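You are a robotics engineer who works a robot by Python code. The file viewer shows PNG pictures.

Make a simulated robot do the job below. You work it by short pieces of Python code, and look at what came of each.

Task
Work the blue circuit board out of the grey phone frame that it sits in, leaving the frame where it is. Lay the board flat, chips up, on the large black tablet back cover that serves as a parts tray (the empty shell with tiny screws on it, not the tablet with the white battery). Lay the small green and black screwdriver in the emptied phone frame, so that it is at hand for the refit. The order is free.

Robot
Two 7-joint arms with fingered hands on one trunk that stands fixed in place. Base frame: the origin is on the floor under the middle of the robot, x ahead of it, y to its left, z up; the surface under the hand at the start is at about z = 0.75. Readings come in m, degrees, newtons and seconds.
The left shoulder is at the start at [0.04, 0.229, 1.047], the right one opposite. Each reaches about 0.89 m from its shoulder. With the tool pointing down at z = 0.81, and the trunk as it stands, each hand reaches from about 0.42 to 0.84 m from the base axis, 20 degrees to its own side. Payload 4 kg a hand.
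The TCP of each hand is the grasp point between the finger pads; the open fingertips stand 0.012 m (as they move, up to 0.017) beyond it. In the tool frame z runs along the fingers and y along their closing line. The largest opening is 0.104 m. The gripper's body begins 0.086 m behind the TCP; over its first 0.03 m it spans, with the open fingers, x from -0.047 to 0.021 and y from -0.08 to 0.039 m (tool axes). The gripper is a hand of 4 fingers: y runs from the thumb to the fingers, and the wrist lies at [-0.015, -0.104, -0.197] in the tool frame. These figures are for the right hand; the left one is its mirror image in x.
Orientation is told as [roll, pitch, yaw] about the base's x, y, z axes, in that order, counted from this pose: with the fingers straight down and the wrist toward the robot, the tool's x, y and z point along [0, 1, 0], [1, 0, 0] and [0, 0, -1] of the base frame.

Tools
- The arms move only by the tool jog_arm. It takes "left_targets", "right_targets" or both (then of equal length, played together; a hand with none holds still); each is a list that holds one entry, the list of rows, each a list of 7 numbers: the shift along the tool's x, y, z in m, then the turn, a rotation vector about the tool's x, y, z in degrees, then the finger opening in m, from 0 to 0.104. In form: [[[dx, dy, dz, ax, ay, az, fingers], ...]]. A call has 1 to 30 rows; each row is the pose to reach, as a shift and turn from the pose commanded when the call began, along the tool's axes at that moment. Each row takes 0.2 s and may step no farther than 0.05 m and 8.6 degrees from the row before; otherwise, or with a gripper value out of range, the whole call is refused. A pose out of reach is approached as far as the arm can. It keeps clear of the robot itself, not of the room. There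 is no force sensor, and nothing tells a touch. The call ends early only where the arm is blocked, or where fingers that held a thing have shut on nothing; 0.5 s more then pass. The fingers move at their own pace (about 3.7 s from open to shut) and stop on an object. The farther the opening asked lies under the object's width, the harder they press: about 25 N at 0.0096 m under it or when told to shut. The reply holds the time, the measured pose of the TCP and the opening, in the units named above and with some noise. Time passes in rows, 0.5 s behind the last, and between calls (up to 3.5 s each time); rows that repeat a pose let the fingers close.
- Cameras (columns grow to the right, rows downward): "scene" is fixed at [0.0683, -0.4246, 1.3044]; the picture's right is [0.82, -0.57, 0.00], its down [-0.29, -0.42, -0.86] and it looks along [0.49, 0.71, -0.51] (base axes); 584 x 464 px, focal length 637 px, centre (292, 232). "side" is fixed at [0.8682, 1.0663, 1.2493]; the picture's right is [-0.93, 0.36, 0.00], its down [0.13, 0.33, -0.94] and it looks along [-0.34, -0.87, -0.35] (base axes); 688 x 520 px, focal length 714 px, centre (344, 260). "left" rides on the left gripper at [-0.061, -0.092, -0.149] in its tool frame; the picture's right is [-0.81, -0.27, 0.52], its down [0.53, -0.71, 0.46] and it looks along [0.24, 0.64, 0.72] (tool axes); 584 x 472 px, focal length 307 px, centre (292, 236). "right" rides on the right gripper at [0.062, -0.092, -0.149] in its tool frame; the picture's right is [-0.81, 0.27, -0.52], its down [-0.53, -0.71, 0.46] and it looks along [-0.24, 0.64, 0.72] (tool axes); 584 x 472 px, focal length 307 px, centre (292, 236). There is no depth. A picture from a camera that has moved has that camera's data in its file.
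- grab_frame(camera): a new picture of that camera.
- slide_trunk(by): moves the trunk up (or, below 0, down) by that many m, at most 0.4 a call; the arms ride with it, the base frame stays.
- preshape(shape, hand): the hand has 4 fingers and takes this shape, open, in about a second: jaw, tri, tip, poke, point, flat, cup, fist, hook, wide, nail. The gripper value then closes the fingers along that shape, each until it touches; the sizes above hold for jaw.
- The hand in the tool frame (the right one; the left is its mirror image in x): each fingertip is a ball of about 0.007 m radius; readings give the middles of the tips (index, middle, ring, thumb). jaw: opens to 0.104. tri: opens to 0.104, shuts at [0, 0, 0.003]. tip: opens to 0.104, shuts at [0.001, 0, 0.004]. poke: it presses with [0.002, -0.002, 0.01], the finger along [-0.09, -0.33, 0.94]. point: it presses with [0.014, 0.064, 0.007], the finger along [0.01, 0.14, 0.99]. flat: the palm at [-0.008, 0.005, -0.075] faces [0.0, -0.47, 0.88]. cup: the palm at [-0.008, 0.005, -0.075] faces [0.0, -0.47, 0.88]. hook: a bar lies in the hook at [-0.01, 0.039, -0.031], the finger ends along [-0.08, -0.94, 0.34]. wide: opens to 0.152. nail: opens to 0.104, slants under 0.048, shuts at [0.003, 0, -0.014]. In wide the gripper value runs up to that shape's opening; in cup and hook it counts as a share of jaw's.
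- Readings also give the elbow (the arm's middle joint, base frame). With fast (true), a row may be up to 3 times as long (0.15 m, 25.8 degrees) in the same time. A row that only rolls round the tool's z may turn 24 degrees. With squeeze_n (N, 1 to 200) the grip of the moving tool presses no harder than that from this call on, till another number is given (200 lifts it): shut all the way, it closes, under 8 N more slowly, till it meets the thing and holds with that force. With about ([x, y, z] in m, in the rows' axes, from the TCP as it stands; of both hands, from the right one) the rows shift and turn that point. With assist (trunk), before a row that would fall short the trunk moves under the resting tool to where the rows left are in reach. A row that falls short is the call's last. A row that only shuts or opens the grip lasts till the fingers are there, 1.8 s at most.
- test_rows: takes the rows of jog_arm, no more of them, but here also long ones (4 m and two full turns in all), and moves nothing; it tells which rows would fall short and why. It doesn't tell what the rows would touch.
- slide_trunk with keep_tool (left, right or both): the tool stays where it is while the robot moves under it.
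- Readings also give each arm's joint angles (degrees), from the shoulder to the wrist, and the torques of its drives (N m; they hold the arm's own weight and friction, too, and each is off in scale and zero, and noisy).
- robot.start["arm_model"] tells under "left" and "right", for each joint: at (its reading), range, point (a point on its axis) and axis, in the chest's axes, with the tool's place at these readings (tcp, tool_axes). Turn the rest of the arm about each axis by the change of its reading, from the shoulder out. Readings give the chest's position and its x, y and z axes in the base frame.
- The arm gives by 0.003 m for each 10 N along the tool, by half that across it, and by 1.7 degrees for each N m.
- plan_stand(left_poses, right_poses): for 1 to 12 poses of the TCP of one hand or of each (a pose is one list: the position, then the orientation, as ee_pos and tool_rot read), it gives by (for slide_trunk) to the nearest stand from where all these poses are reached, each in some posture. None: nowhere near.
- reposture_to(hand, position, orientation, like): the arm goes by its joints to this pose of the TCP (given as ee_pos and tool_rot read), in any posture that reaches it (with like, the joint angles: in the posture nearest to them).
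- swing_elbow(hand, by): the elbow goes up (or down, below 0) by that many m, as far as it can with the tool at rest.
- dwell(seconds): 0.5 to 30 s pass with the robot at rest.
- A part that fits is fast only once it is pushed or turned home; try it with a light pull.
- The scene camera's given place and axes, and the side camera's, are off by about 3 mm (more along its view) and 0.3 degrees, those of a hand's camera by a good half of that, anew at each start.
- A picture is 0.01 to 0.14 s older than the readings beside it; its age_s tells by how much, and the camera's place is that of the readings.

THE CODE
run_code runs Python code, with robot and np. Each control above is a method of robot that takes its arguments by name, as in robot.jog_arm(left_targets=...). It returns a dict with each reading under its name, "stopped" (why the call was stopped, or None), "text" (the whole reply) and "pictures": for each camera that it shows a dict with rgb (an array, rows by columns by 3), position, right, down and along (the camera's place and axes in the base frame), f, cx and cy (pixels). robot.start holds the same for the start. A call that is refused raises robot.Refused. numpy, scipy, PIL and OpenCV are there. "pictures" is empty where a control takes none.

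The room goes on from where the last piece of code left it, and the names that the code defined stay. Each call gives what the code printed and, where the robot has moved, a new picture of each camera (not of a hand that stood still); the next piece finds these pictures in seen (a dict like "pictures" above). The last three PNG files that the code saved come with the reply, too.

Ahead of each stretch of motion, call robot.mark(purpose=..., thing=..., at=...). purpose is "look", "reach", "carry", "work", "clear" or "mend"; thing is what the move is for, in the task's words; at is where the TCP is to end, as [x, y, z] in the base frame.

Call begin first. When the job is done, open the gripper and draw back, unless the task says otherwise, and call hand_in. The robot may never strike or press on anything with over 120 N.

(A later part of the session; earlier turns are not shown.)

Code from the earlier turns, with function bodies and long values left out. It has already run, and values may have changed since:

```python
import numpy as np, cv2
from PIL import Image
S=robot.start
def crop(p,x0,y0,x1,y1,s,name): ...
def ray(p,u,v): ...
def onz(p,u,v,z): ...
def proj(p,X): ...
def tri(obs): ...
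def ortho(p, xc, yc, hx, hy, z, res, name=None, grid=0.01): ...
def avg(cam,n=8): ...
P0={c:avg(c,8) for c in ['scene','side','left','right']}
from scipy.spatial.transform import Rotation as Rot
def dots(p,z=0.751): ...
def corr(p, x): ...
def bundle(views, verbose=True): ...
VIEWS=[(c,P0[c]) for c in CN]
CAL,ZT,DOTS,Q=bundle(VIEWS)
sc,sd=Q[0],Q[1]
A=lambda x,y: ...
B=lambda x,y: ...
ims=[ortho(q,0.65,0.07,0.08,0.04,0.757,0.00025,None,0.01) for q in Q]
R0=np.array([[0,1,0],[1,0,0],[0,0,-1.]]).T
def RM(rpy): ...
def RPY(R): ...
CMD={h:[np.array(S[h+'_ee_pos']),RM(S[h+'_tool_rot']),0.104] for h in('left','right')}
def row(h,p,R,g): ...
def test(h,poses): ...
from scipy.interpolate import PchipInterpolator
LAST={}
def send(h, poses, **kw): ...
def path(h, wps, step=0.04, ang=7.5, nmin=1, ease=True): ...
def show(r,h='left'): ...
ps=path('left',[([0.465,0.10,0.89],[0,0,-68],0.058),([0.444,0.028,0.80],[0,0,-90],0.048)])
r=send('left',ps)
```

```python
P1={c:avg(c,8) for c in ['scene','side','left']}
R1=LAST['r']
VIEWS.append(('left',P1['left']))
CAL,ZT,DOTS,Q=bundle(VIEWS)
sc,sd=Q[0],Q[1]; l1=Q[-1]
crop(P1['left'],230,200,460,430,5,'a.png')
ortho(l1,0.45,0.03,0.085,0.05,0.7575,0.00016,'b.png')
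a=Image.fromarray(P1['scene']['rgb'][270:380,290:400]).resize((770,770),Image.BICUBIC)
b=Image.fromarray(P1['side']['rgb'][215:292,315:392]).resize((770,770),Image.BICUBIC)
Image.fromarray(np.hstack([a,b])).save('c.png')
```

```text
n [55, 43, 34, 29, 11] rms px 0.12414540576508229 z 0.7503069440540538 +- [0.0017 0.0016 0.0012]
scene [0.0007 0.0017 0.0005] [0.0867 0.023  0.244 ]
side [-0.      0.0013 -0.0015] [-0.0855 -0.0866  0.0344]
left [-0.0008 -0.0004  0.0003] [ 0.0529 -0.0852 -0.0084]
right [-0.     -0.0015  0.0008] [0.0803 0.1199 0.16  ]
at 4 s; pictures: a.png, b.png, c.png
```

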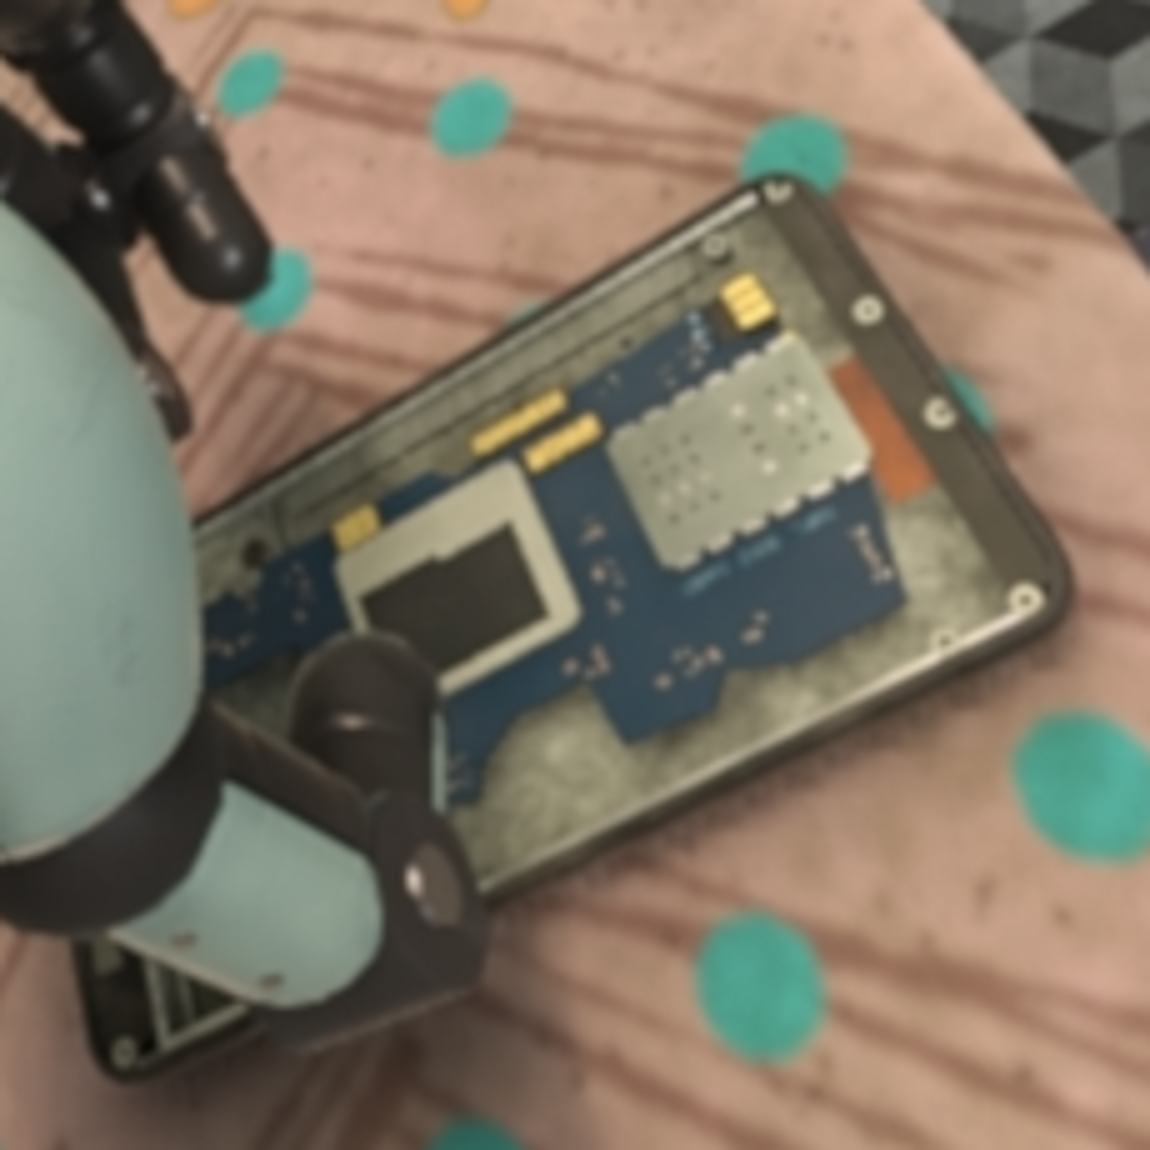

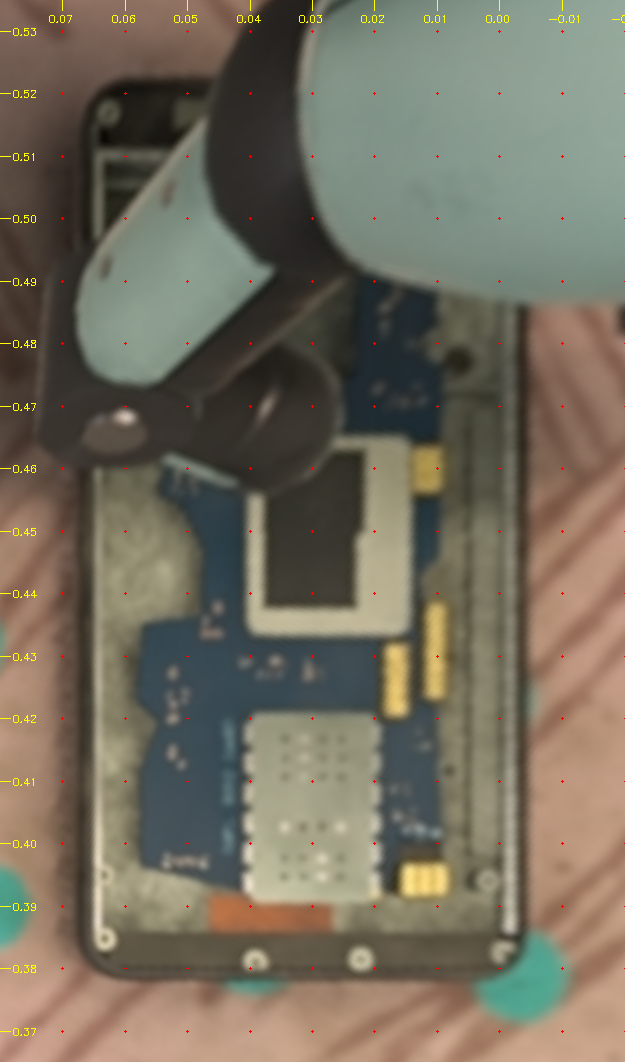

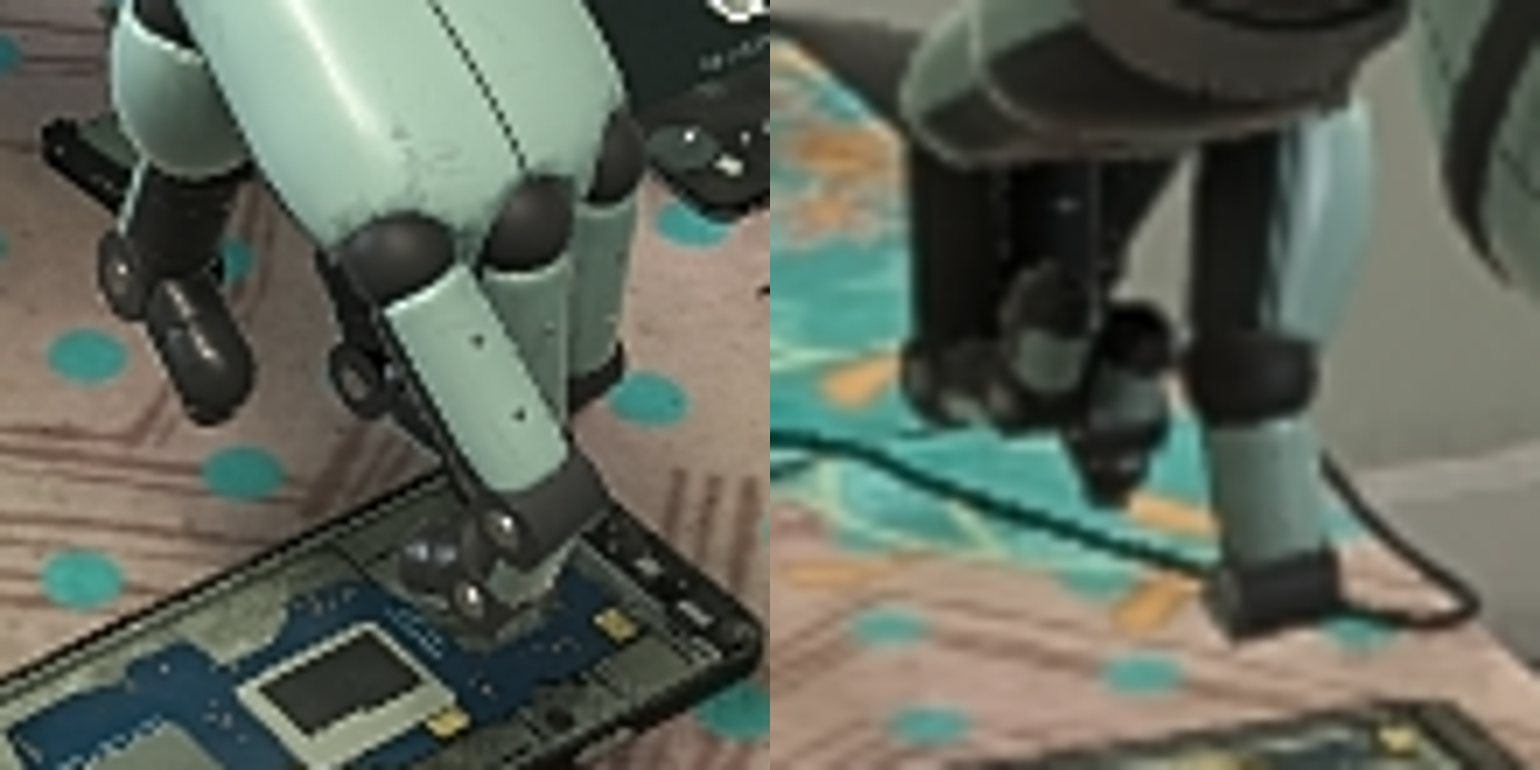

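```python
A=lambda x,y:(sc,268+x/8,325+y/8)
Lf=lambda x,y:(l1,230+x/5,200+y/5)
for n,a,b in [('gold near',(339,562),(748,300)),('gold long',(546,470),(518,421)),('gold short',(495,457),(562,442)),('chip corner',(474,344),(549,617)),('chip c2',(527,401),(513,523)),
  ('board corner notch',(385,292),(630,742)),('board corner near',(181,398),(906,598)),('notch inner',(424,325),(590,684)),('orange L far',(199,461),(893,503)),('dark circle',(817,378),(254,552)),
  ('screw a',(165,492),(938,413)),('screw b',(231,559),(866,309)),('screw far',(762,72),(124,1052)),('sim corner',(380,386),(672,570)),('sim c2',(452,460),(606,440)),('small dot',(463,560),(627,343)),('boss',(150,381),(945,640))]:
    print(n,*tri([A(*a),Lf(*b)]))
def overlay(q,r,box,s,h='left',extra=[]):
    x0,y0,x1,y1=box
    im=np.array(Image.fromarray(q['rgb'][y0:y1,x0:x1]).resize(((x1-x0)*s,(y1-y0)*s),Image.BICUBIC))
    im=(255*(im/255.)**0.7).astype(np.uint8)
    p=np.array(r[h+'_ee_pos']);R=RM(r[h+'_tool_rot']);T=p+np.array(r[h+'_fingertips'])@R.T
    for t in T[[0,3]]:
        u=(proj(q,t)-[x0,y0])*s; rad=0.007*q['f']/((t-q['position'])@q['along'])*s
        cv2.circle(im,(int(u[0]),int(u[1])),int(rad),(255,0,0),1)
    for t in extra:
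        u=(proj(q,t)-[x0,y0])*s; cv2.circle(im,(int(u[0]),int(u[1])),2,(255,255,0),-1)
    return im
s1=corr(P1['scene'],CAL['scene']); d1=corr(P1['side'],CAL['side'])
Image.fromarray(overlay(s1,R1,(295,290,385,370),12)).save('a.png')
Image.fromarray(overlay(l1,R1,(220,180,340,420),5)).save('b.png')
rr=avg('right',8); Image.fromarray(rr['rgb']).save('c.png')
```

```text
gold near [0.394  0.0124 0.7583] [4.0421813655714194e-05, 4.042181365572234e-05]
gold long [0.4306 0.0103 0.758 ] [7.285528323176253e-06, 7.285528323174943e-06]
gold short [0.426  0.0168 0.7581] [2.6457471768778463e-05, 2.6457471768916217e-05]
chip corner [0.4379 0.038  0.7581] [0.0002474956429524853, 0.0002474956429524925]
chip c2 [0.4373 0.0236 0.7579] [5.589535043075797e-05, 5.589535043054804e-05]
board corner notch [0.4348 0.0566 0.7566] [0.00011519123972438017, 0.00011519123972439909]
board corner near [0.3962 0.0563 0.7554] [0.00021282858221720013, 0.00021282858221712946]
notch inner [0.4363 0.0478 0.7558] [0.0003670933358557343, 0.00036709333585568]
orange L far [0.3917 0.0449 0.7539] [0.0002456814039057831, 0.0002456814039058318]
dark circle [0.4787 0.0046 0.7549] [0.00030011459910012745, 0.0003001145991002287]
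screw a [0.3813 0.0391 0.7579] [4.77848338785831e-05, 4.778483387857336e-05]
screw b [0.3816 0.0222 0.7579] [9.329269237406811e-05, 9.329269237403751e-05]
screw far [0.5166 0.0627 0.758 ] [5.655771514379615e-07, 5.655771514698063e-07]
sim corner [0.4208 0.0398 0.757 ] [0.0006412985623783405, 0.0006412985623784304]
sim c2 [0.4203 0.0199 0.7581] [5.011087637889863e-06, 5.011087637832141e-06]
small dot [0.412  0.006  0.7537] [0.00010695880820485105, 0.00010695880820494394]
boss [0.3948 0.0625 0.7549] [0.00029905574099199384, 0.00029905574099195936]
at 4 s; pictures: a.png, b.png, c.png
```

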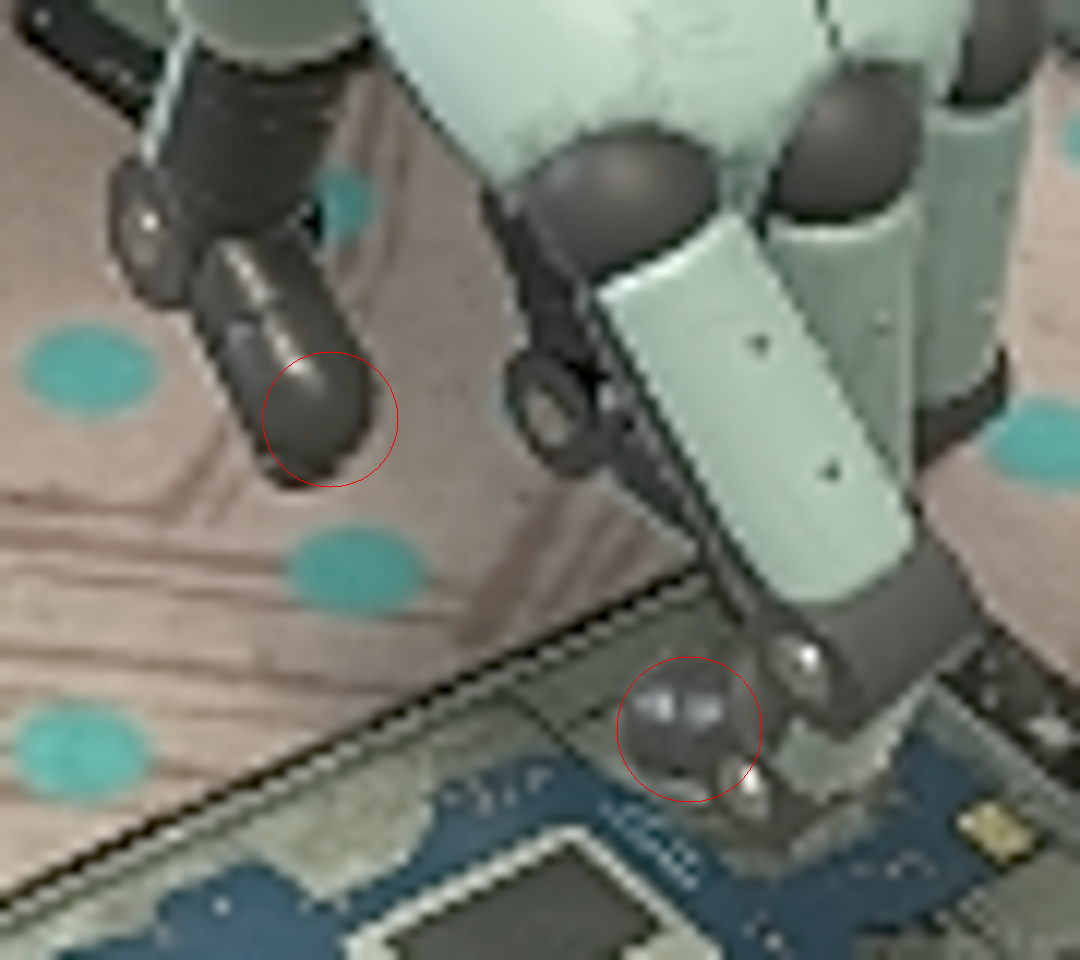

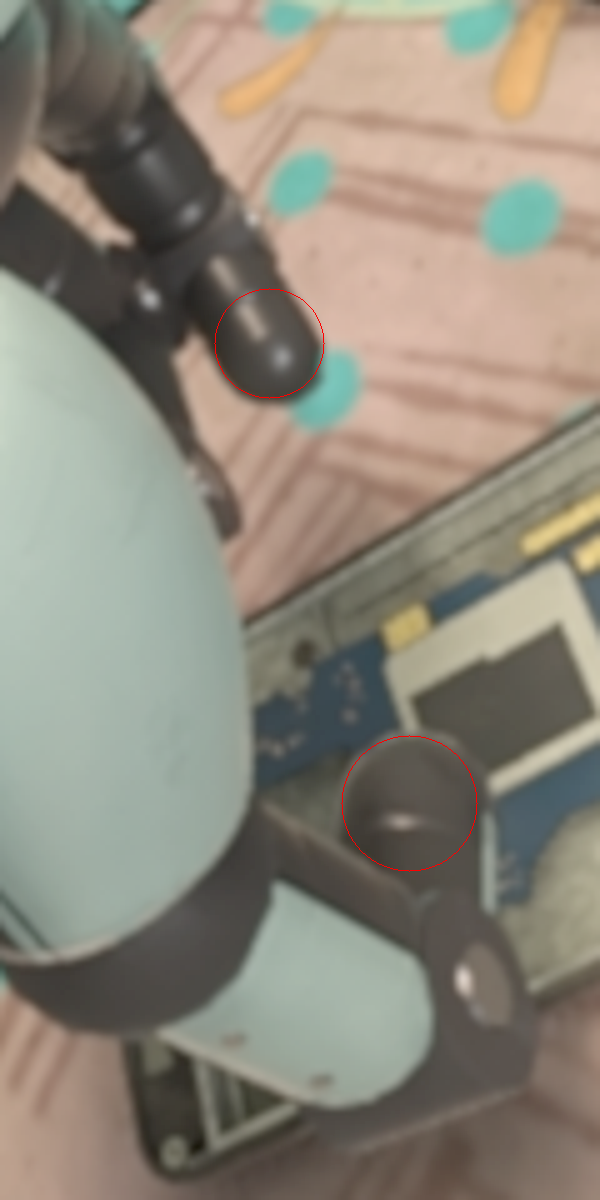

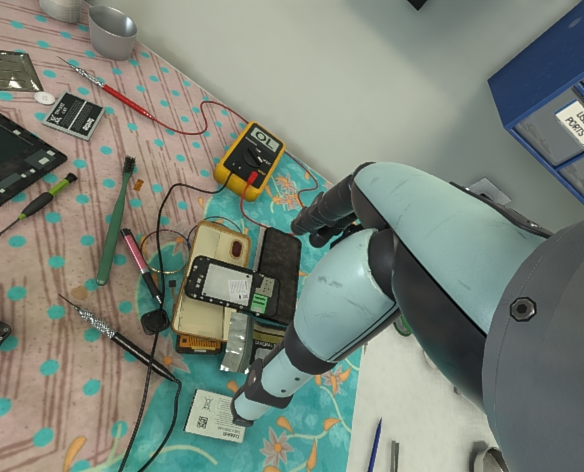

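```python
import re,ast
def tips_avg(n=12,h='left'):
    out=[];rng=np.random.default_rng(0)
    for i in range(n):
        d=rng.uniform(-0.002,0.002,3)
        r=robot.test_rows(**{h+'_targets':[[list(map(float,np.r_[d,0,0,0,CMD[h][2]]))]]})
        T=np.array(ast.literal_eval(re.search(r'\(base frame\): (\[\[.*\]\])',r['text']).group(1)))
        out.append((T-CMD[h][0])@CMD[h][1]-d)
    return np.mean(out,0),np.std(out,0),r
m,s_,r=tips_avg(); print(m,s_,r.keys())
Sa=lambda x,y:(s1,295+x/12,290+y/12)
Lb=lambda x,y:(l1,220+x/5,180+y/5)
pT=np.array(R1['left_ee_pos']);RT=RM(R1['left_tool_rot'])
for n,a,b in [('thumb pin',(143,228),(486,985)),('thumb ball',(305,412),(415,800)),('index pin',(738,793),(252,218)),('index ball',(678,722),(272,352))]:
    X,e=tri([Sa(*a),Lb(*b)]); print(n,X,(X-pT)@RT,e)
def zoom(p,box,s,g=0.6):
    x0,y0,x1,y1=box
    im=np.array(Image.fromarray(p['rgb'][y0:y1,x0:x1]).resize(((x1-x0)*s,(y1-y0)*s),Image.LANCZOS))
    return (255*(im/255.)**g).astype(np.uint8)
Image.fromarray(zoom(P0['scene'],(200,20,310,100),10)).save('a.png')
Image.fromarray(zoom(P0['side'],(320,140,460,230),8)).save('b.png')
Image.fromarray(np.hstack([zoom(P0['right'],(215,360,295,440),7),zoom(P0['right'],(275,180,355,260),7)])).save('c.png')
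```

```text
[[-0.0029  0.029  -0.0132]
 [ 0.0071 -0.0039 -0.0483]
 [ 0.0229 -0.0069 -0.0563]
 [-0.0017 -0.031  -0.0113]] [[0.0003 0.0003 0.0003]
 [0.0003 0.0003 0.0003]
 [0.0003 0.0003 0.0003]
 [0.0002 0.0003 0.0003]] dict_keys(['stopped', 'text', 'every row is in reach', 'left fingertips at the last pose, as now bent (base frame)', 'pictures'])
thumb pin [0.4375 0.0812 0.8222] [-0.0064 -0.054  -0.0233] [0.00017116431263666774, 0.00017116431263669376]
thumb ball [0.4428 0.0592 0.8108] [-0.0012 -0.032  -0.012 ] [0.0005412514905317683, 0.0005412514905318603]
index pin [ 0.4368 -0.016   0.8178] [-0.007   0.0432 -0.0191] [0.00027831152550804143, 0.0002783115255079865]
index ball [ 0.4425 -0.0002  0.8121] [-0.0013  0.0274 -0.0134] [9.843965277203426e-05, 9.843965277237565e-05]
at 4 s; pictures: scene, side, a.png, b.png, c.png
```

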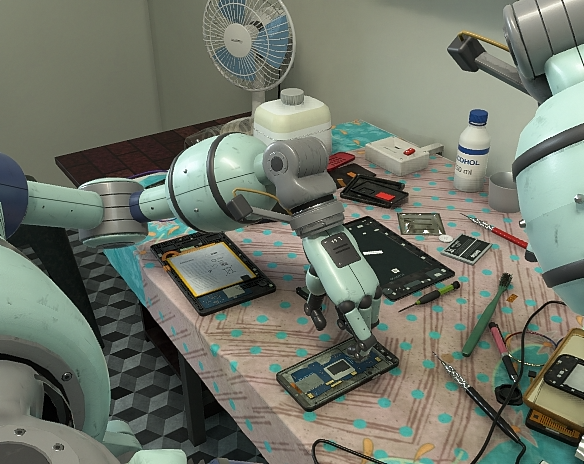

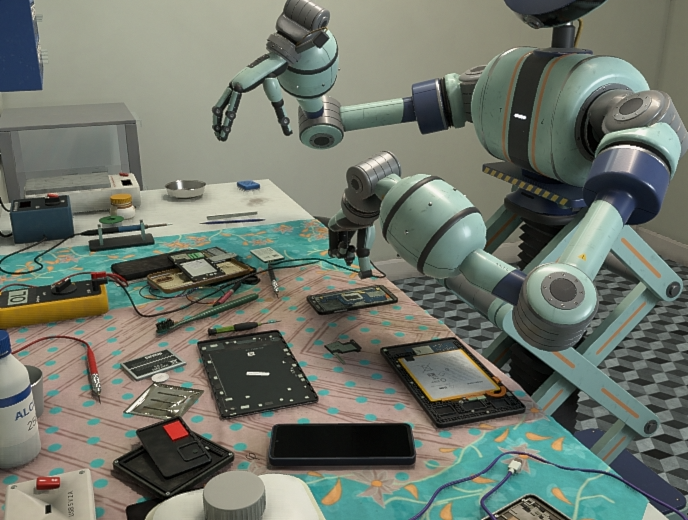

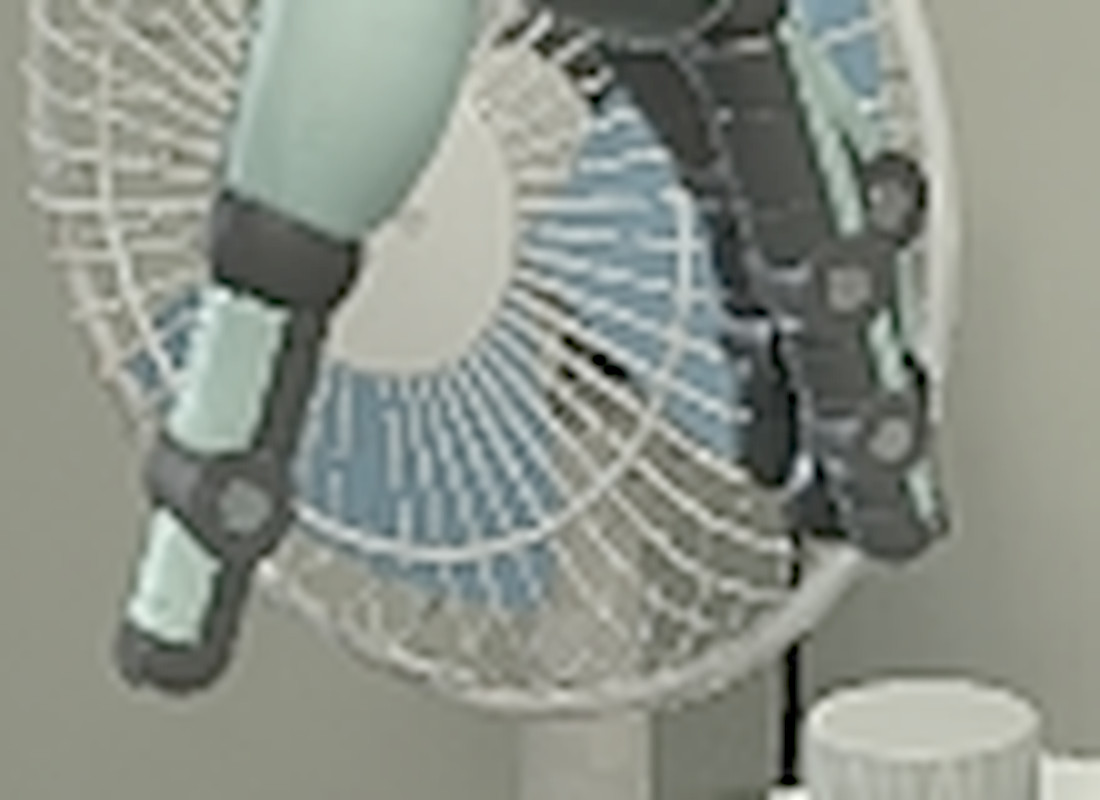

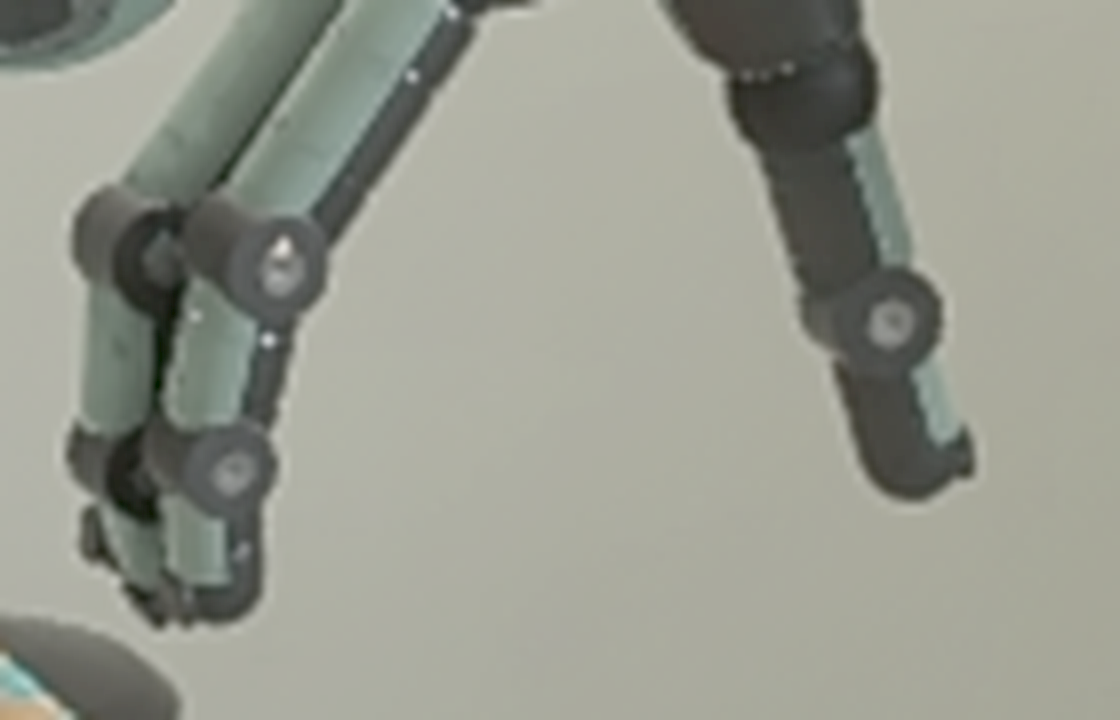

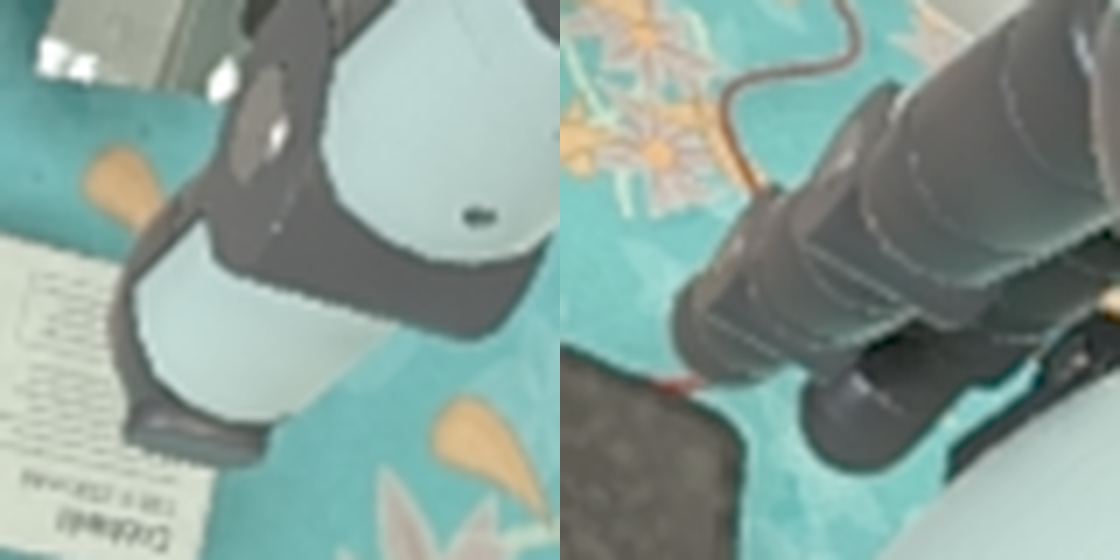

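```python
robot.mark(purpose='reach',thing='blue circuit board',at=[0.4445,0.028,0.750])
r=send('left',path('left',[([0.4445,0.028,0.761],[0,0,-90],0.041)],step=0.015,nmin=4)); show(r); R2=r
P2={c:avg(c,8) for c in ['scene','side','left']}
VIEWS.append(('left',P2['left']))
CAL,ZT,DOTS,Q=bundle(VIEWS)
sc,sd=Q[0],Q[1]; l1=Q[4]; l2=Q[5]
s2=corr(P2['scene'],CAL['scene']); d2=corr(P2['side'],CAL['side'])
Image.fromarray(overlay(s2,R2,(295,320,385,400),12)).save('a.png')
Image.fromarray(overlay(l2,R2,(220,200,400,400),6)).save('b.png')
Image.fromarray(overlay(d2,R2,(320,260,390,320),14)).save('c.png')
```

```text
t 6.0 pos [0.4421 0.0266 0.7611] rot [0.1, 0.2, -90.2] gap 0.0416 cmd [0.4445 0.028  0.761 ]
 tips tool [[-0.0007, 0.0284, -0.0142], [0.0097, -0.0043, -0.047], [0.0252, -0.0069, -0.0556], [-0.0012, -0.0279, -0.0149]]
 tips base [[0.4413, -0.0018, 0.7752], [0.4517, 0.0307, 0.8081], [0.4672, 0.0332, 0.8168], [0.441, 0.0545, 0.7761]]
 q [47.6, 29.6, -50.6, 111.1, 75.1, -80.8, -26.6] tau [16.8, 0.72, 7.19, 2.98, 0.66, 0.61, 0.15] elbow [0.2813, 0.3812, 0.8504] chest [0.0145, 0.0004, 1.0463]
n [55, 43, 34, 29, 12, 9] rms px 0.12217382469205479 z 0.7501806666187198 +- [0.0016 0.0015 0.0012]
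scene [0.0008 0.0018 0.0002] [0.0884 0.0176 0.2358]
side [-0.      0.0014 -0.0017] [-0.0852 -0.0928  0.0292]
left [-0.0006 -0.0004  0.0002] [ 0.0633 -0.097   0.0063]
right [ 0.0002 -0.0014  0.0008] [0.0807 0.1191 0.1543]
at 6 s; pictures: scene, left, side, a.png, b.png, c.png
```

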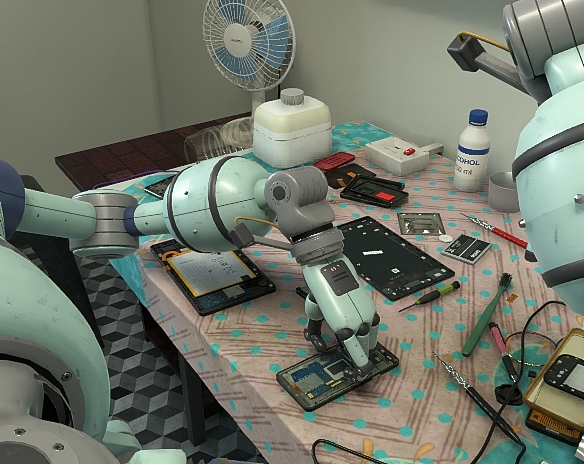

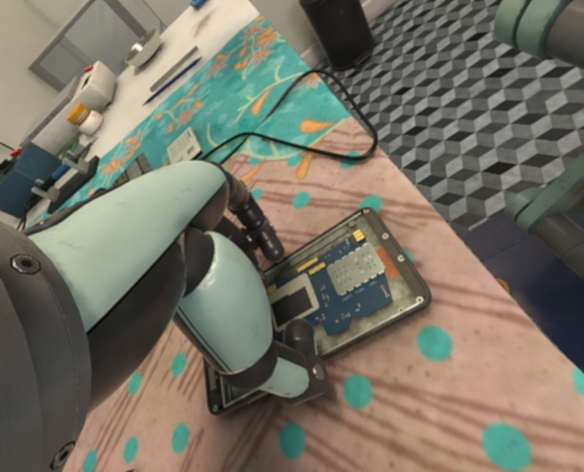

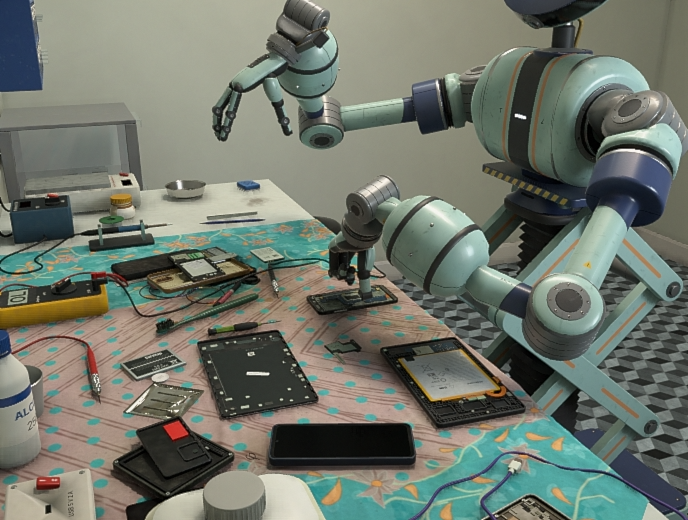

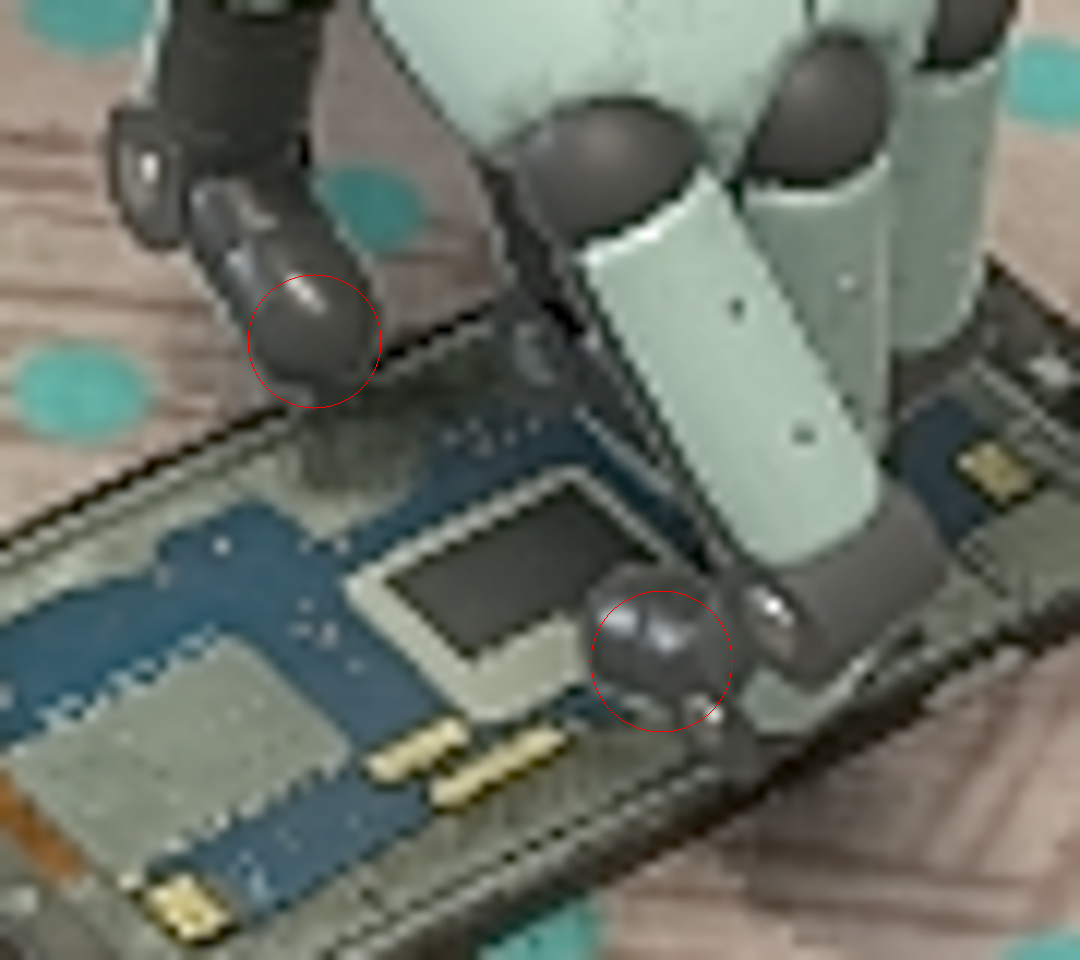

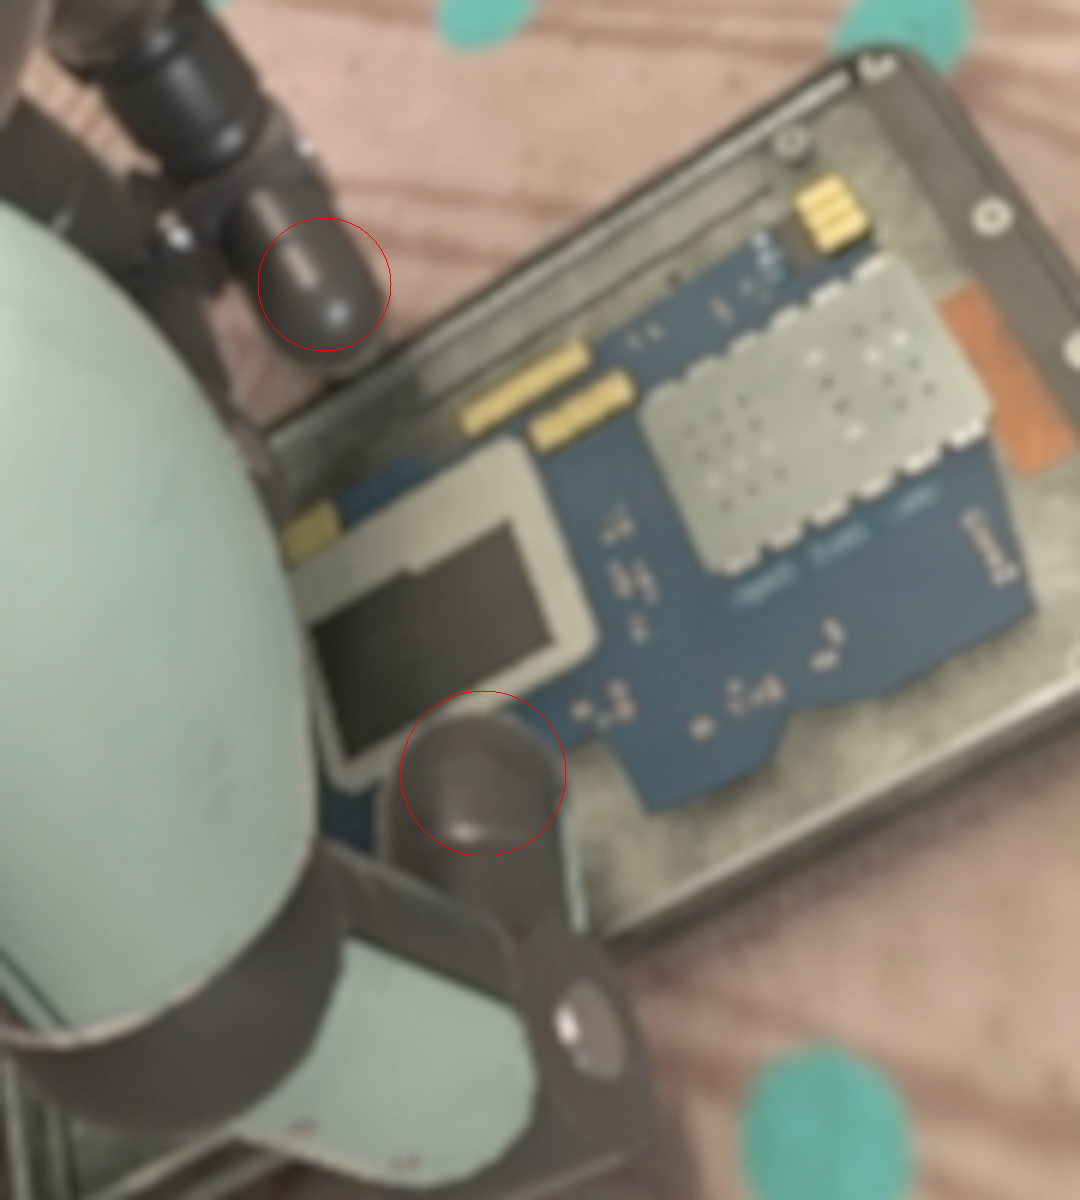

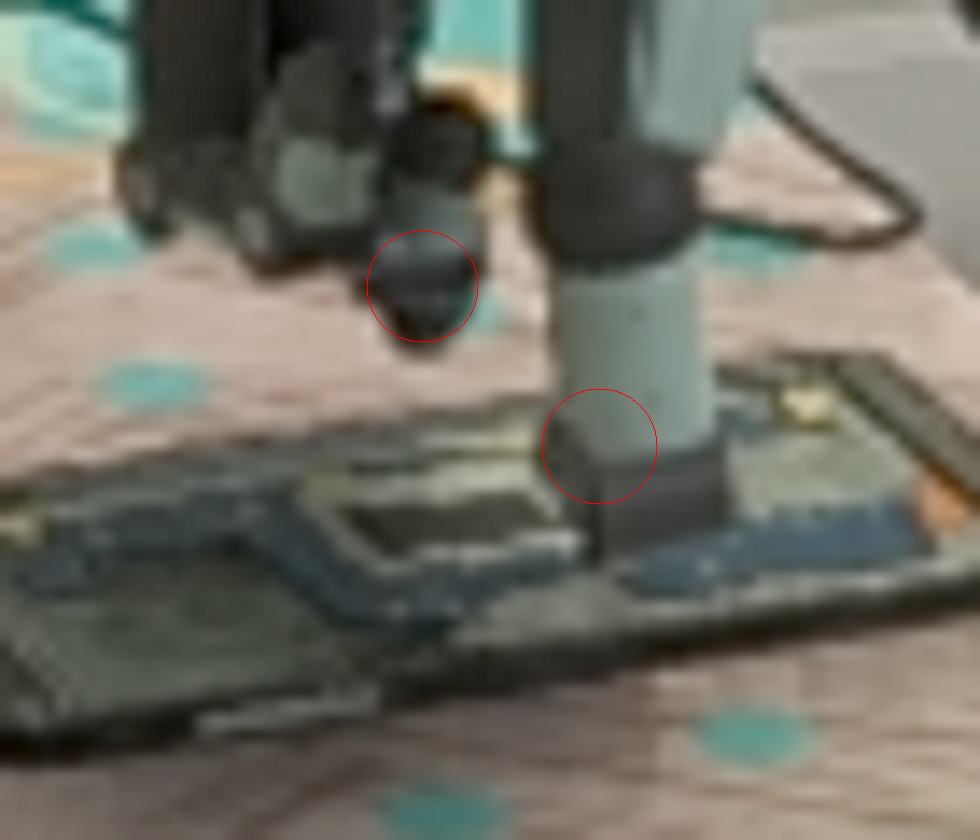

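```python
Sa=lambda x,y:(s2,295+x/12,320+y/12)
Lb=lambda x,y:(l2,220+x/6,200+y/6)
Db=lambda x,y:(d2,320+x/14,260+y/14)
for n,o in [('thumb pin',[Sa(146,170),Lb(590,1030)]),('thumb ball',[Sa(314,335),Lb(470,797)]),('index pin',[Sa(707,718),Lb(307,147)]),('index ball',[Sa(650,632),Lb(325,298)]),
   ('notch corner',[Sa(258,497),Lb(650,815)]),('notch inner',[Sa(322,543),Lb(603,737)]),('chip c',[Sa(470,661),Lb(511,519)]),('chip c1',[Sa(385,578),Lb(555,645)]),('chip c2',[Sa(574,477),Lb(348,763)])]:
    print(n,*tri(o))
for n,uv,z in [('right edge',(400,463),0.7558),('right edge2',(345,497),0.7558),('rim R in',(560,262),0.758),('rim R out',(553,245),0.758),('rim R foot',(575,272),0.754),('rim L in',(800,825),0.758),('rim L out',(810,845),0.758)]:
    print(n,onz(*Lb(*uv),z))
o,d=ray(*Db(422,353)); 
for y in (0.0,0.003): print('index low',o+d*(y-o[1])/d[1])
o,d=ray(*Sa(305,405)); 
for y in (0.052,0.055): print('thumb low',o+d*(y-o[1])/d[1])
m,s_,r=tips_avg(); print(CMD['left'][0]+m@CMD['left'][1].T)
Image.fromarray(np.hstack([ortho(l2,0.44,0.03,0.04,0.042,0.7558,0.00012),ortho(sc,0.44,0.03,0.04,0.042,0.7558,0.00012)])).save('a.png')
```

```text
thumb pin [0.4365 0.079  0.7839] [0.000531401661365691, 0.0005314016613658367]
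thumb ball [0.4424 0.0558 0.7758] [0.0005396782590583978, 0.0005396782590581775]
index pin [ 0.4361 -0.0147  0.7806] [0.0001358857614659092, 0.00013588576146597226]
index ball [0.4415 0.0007 0.7766] [0.0004027994530505202, 0.00040279945305056003]
notch corner [0.4354 0.0563 0.7564] [3.4410527008326895e-05, 3.441052700818878e-05]
notch inner [0.4371 0.0474 0.7558] [4.874378099930273e-08, 4.87437811268674e-08]
chip c [0.4375 0.0231 0.7579] [0.00013469470989126668, 0.00013469470989135299]
chip c1 [0.4378 0.0378 0.7579] [0.00012651845964236881, 0.00012651845964214314]
chip c2 [0.4625 0.0379 0.7587] [0.0002786634612130803, 0.0002786634612129749]
right edge [0.4478 0.0085 0.7558]
right edge2 [0.4553 0.0085 0.7558]
rim R in [ 0.4217 -0.0011  0.758 ]
rim R out [ 0.4217 -0.0036  0.758 ]
rim R foot [ 0.4217 -0.002   0.754 ]
rim L in [0.4226 0.064  0.758 ]
rim L out [0.4225 0.0659 0.758 ]
index low [0.4421 0.     0.7671]
index low [0.4433 0.003  0.7685]
thumb low [0.438  0.052  0.7708]
thumb low [0.4403 0.055  0.7675]
[[0.4417 0.     0.7752]
 [0.4516 0.032  0.8083]
 [0.4676 0.0349 0.8163]
 [0.4417 0.056  0.7763]]
at 6 s; pictures: scene, side, a.png
```

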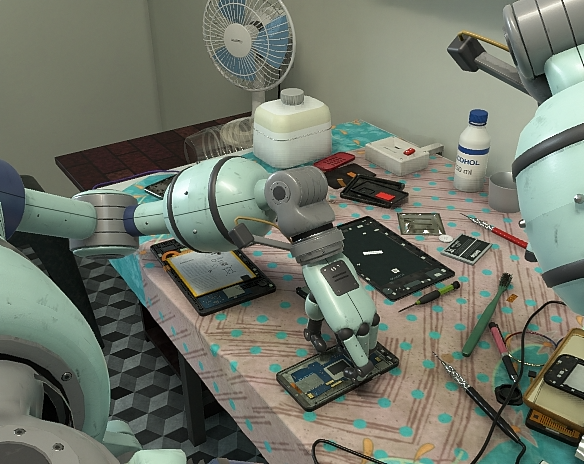

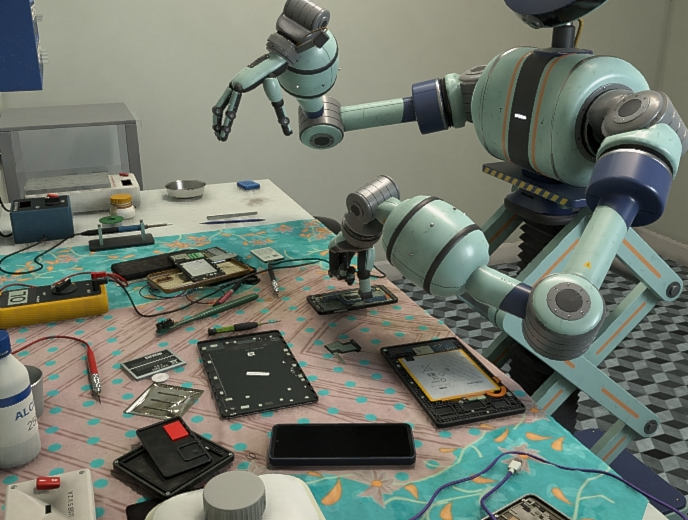

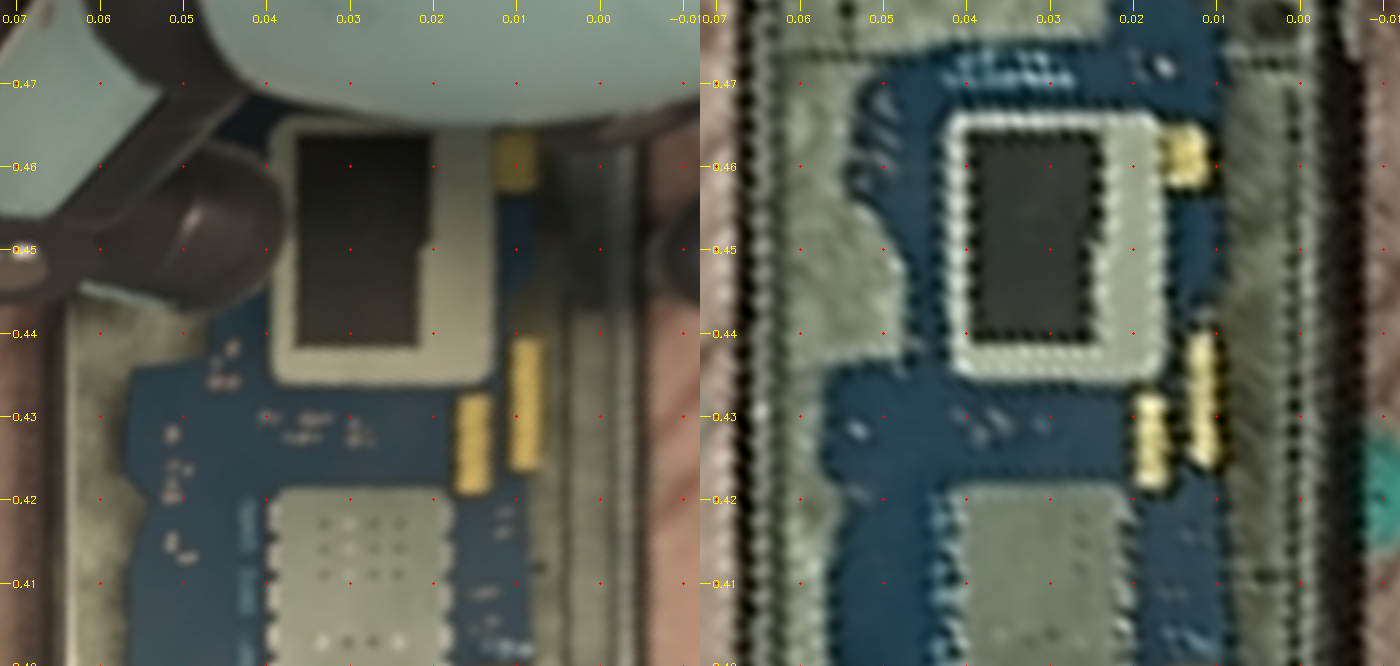

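```python
Rg=RM([0,0,-90])
r=send('left',[(np.array([0.4468,0.0297,0.757]),Rg,0.041),(np.array([0.4472,0.030,0.753]),Rg,0.041),(np.array([0.4472,0.030,0.750]),Rg,0.041),(np.array([0.4472,0.030,0.7475]),Rg,0.041)]); show(r); R3=r
def look(r,bs=(295,330,385,410),bl=(220,200,400,400),bd=(320,265,390,325),n=6):
    Pn={c:corr(avg(c,n),CAL[c]) for c in ['scene','side','left']}
    Image.fromarray(overlay(Pn['scene'],r,bs,1080//(bs[2]-bs[0]))).save('a.png')
    Image.fromarray(overlay(Pn['left'],r,bl,1080//(bl[2]-bl[0]))).save('b.png')
    Image.fromarray(overlay(Pn['side'],r,bd,1000//(bd[2]-bd[0]))).save('c.png')
    return Pn
P3=look(r)
```

```text
t 6.9 pos [0.445  0.0298 0.7493] rot [0.1, 0.2, -90.2] gap 0.0416 cmd [0.4472 0.03   0.7475]
 tips tool [[-0.0007, 0.0284, -0.0142], [0.0097, -0.0043, -0.047], [0.0252, -0.0069, -0.0556], [-0.0012, -0.0279, -0.0149]]
 tips base [[0.4442, 0.0014, 0.7634], [0.4546, 0.0339, 0.7963], [0.4701, 0.0364, 0.805], [0.4439, 0.0577, 0.7643]]
 q [46.5, 29.9, -50.9, 110.1, 74.5, -79.7, -28.1] tau [15.49, 1.53, 6.27, 3.19, 0.47, 0.71, -0.06] elbow [0.2742, 0.3804, 0.8466] chest [0.0145, 0.0004, 1.0463]
at 7 s; pictures: scene, left, side, a.png, b.png, c.png
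```

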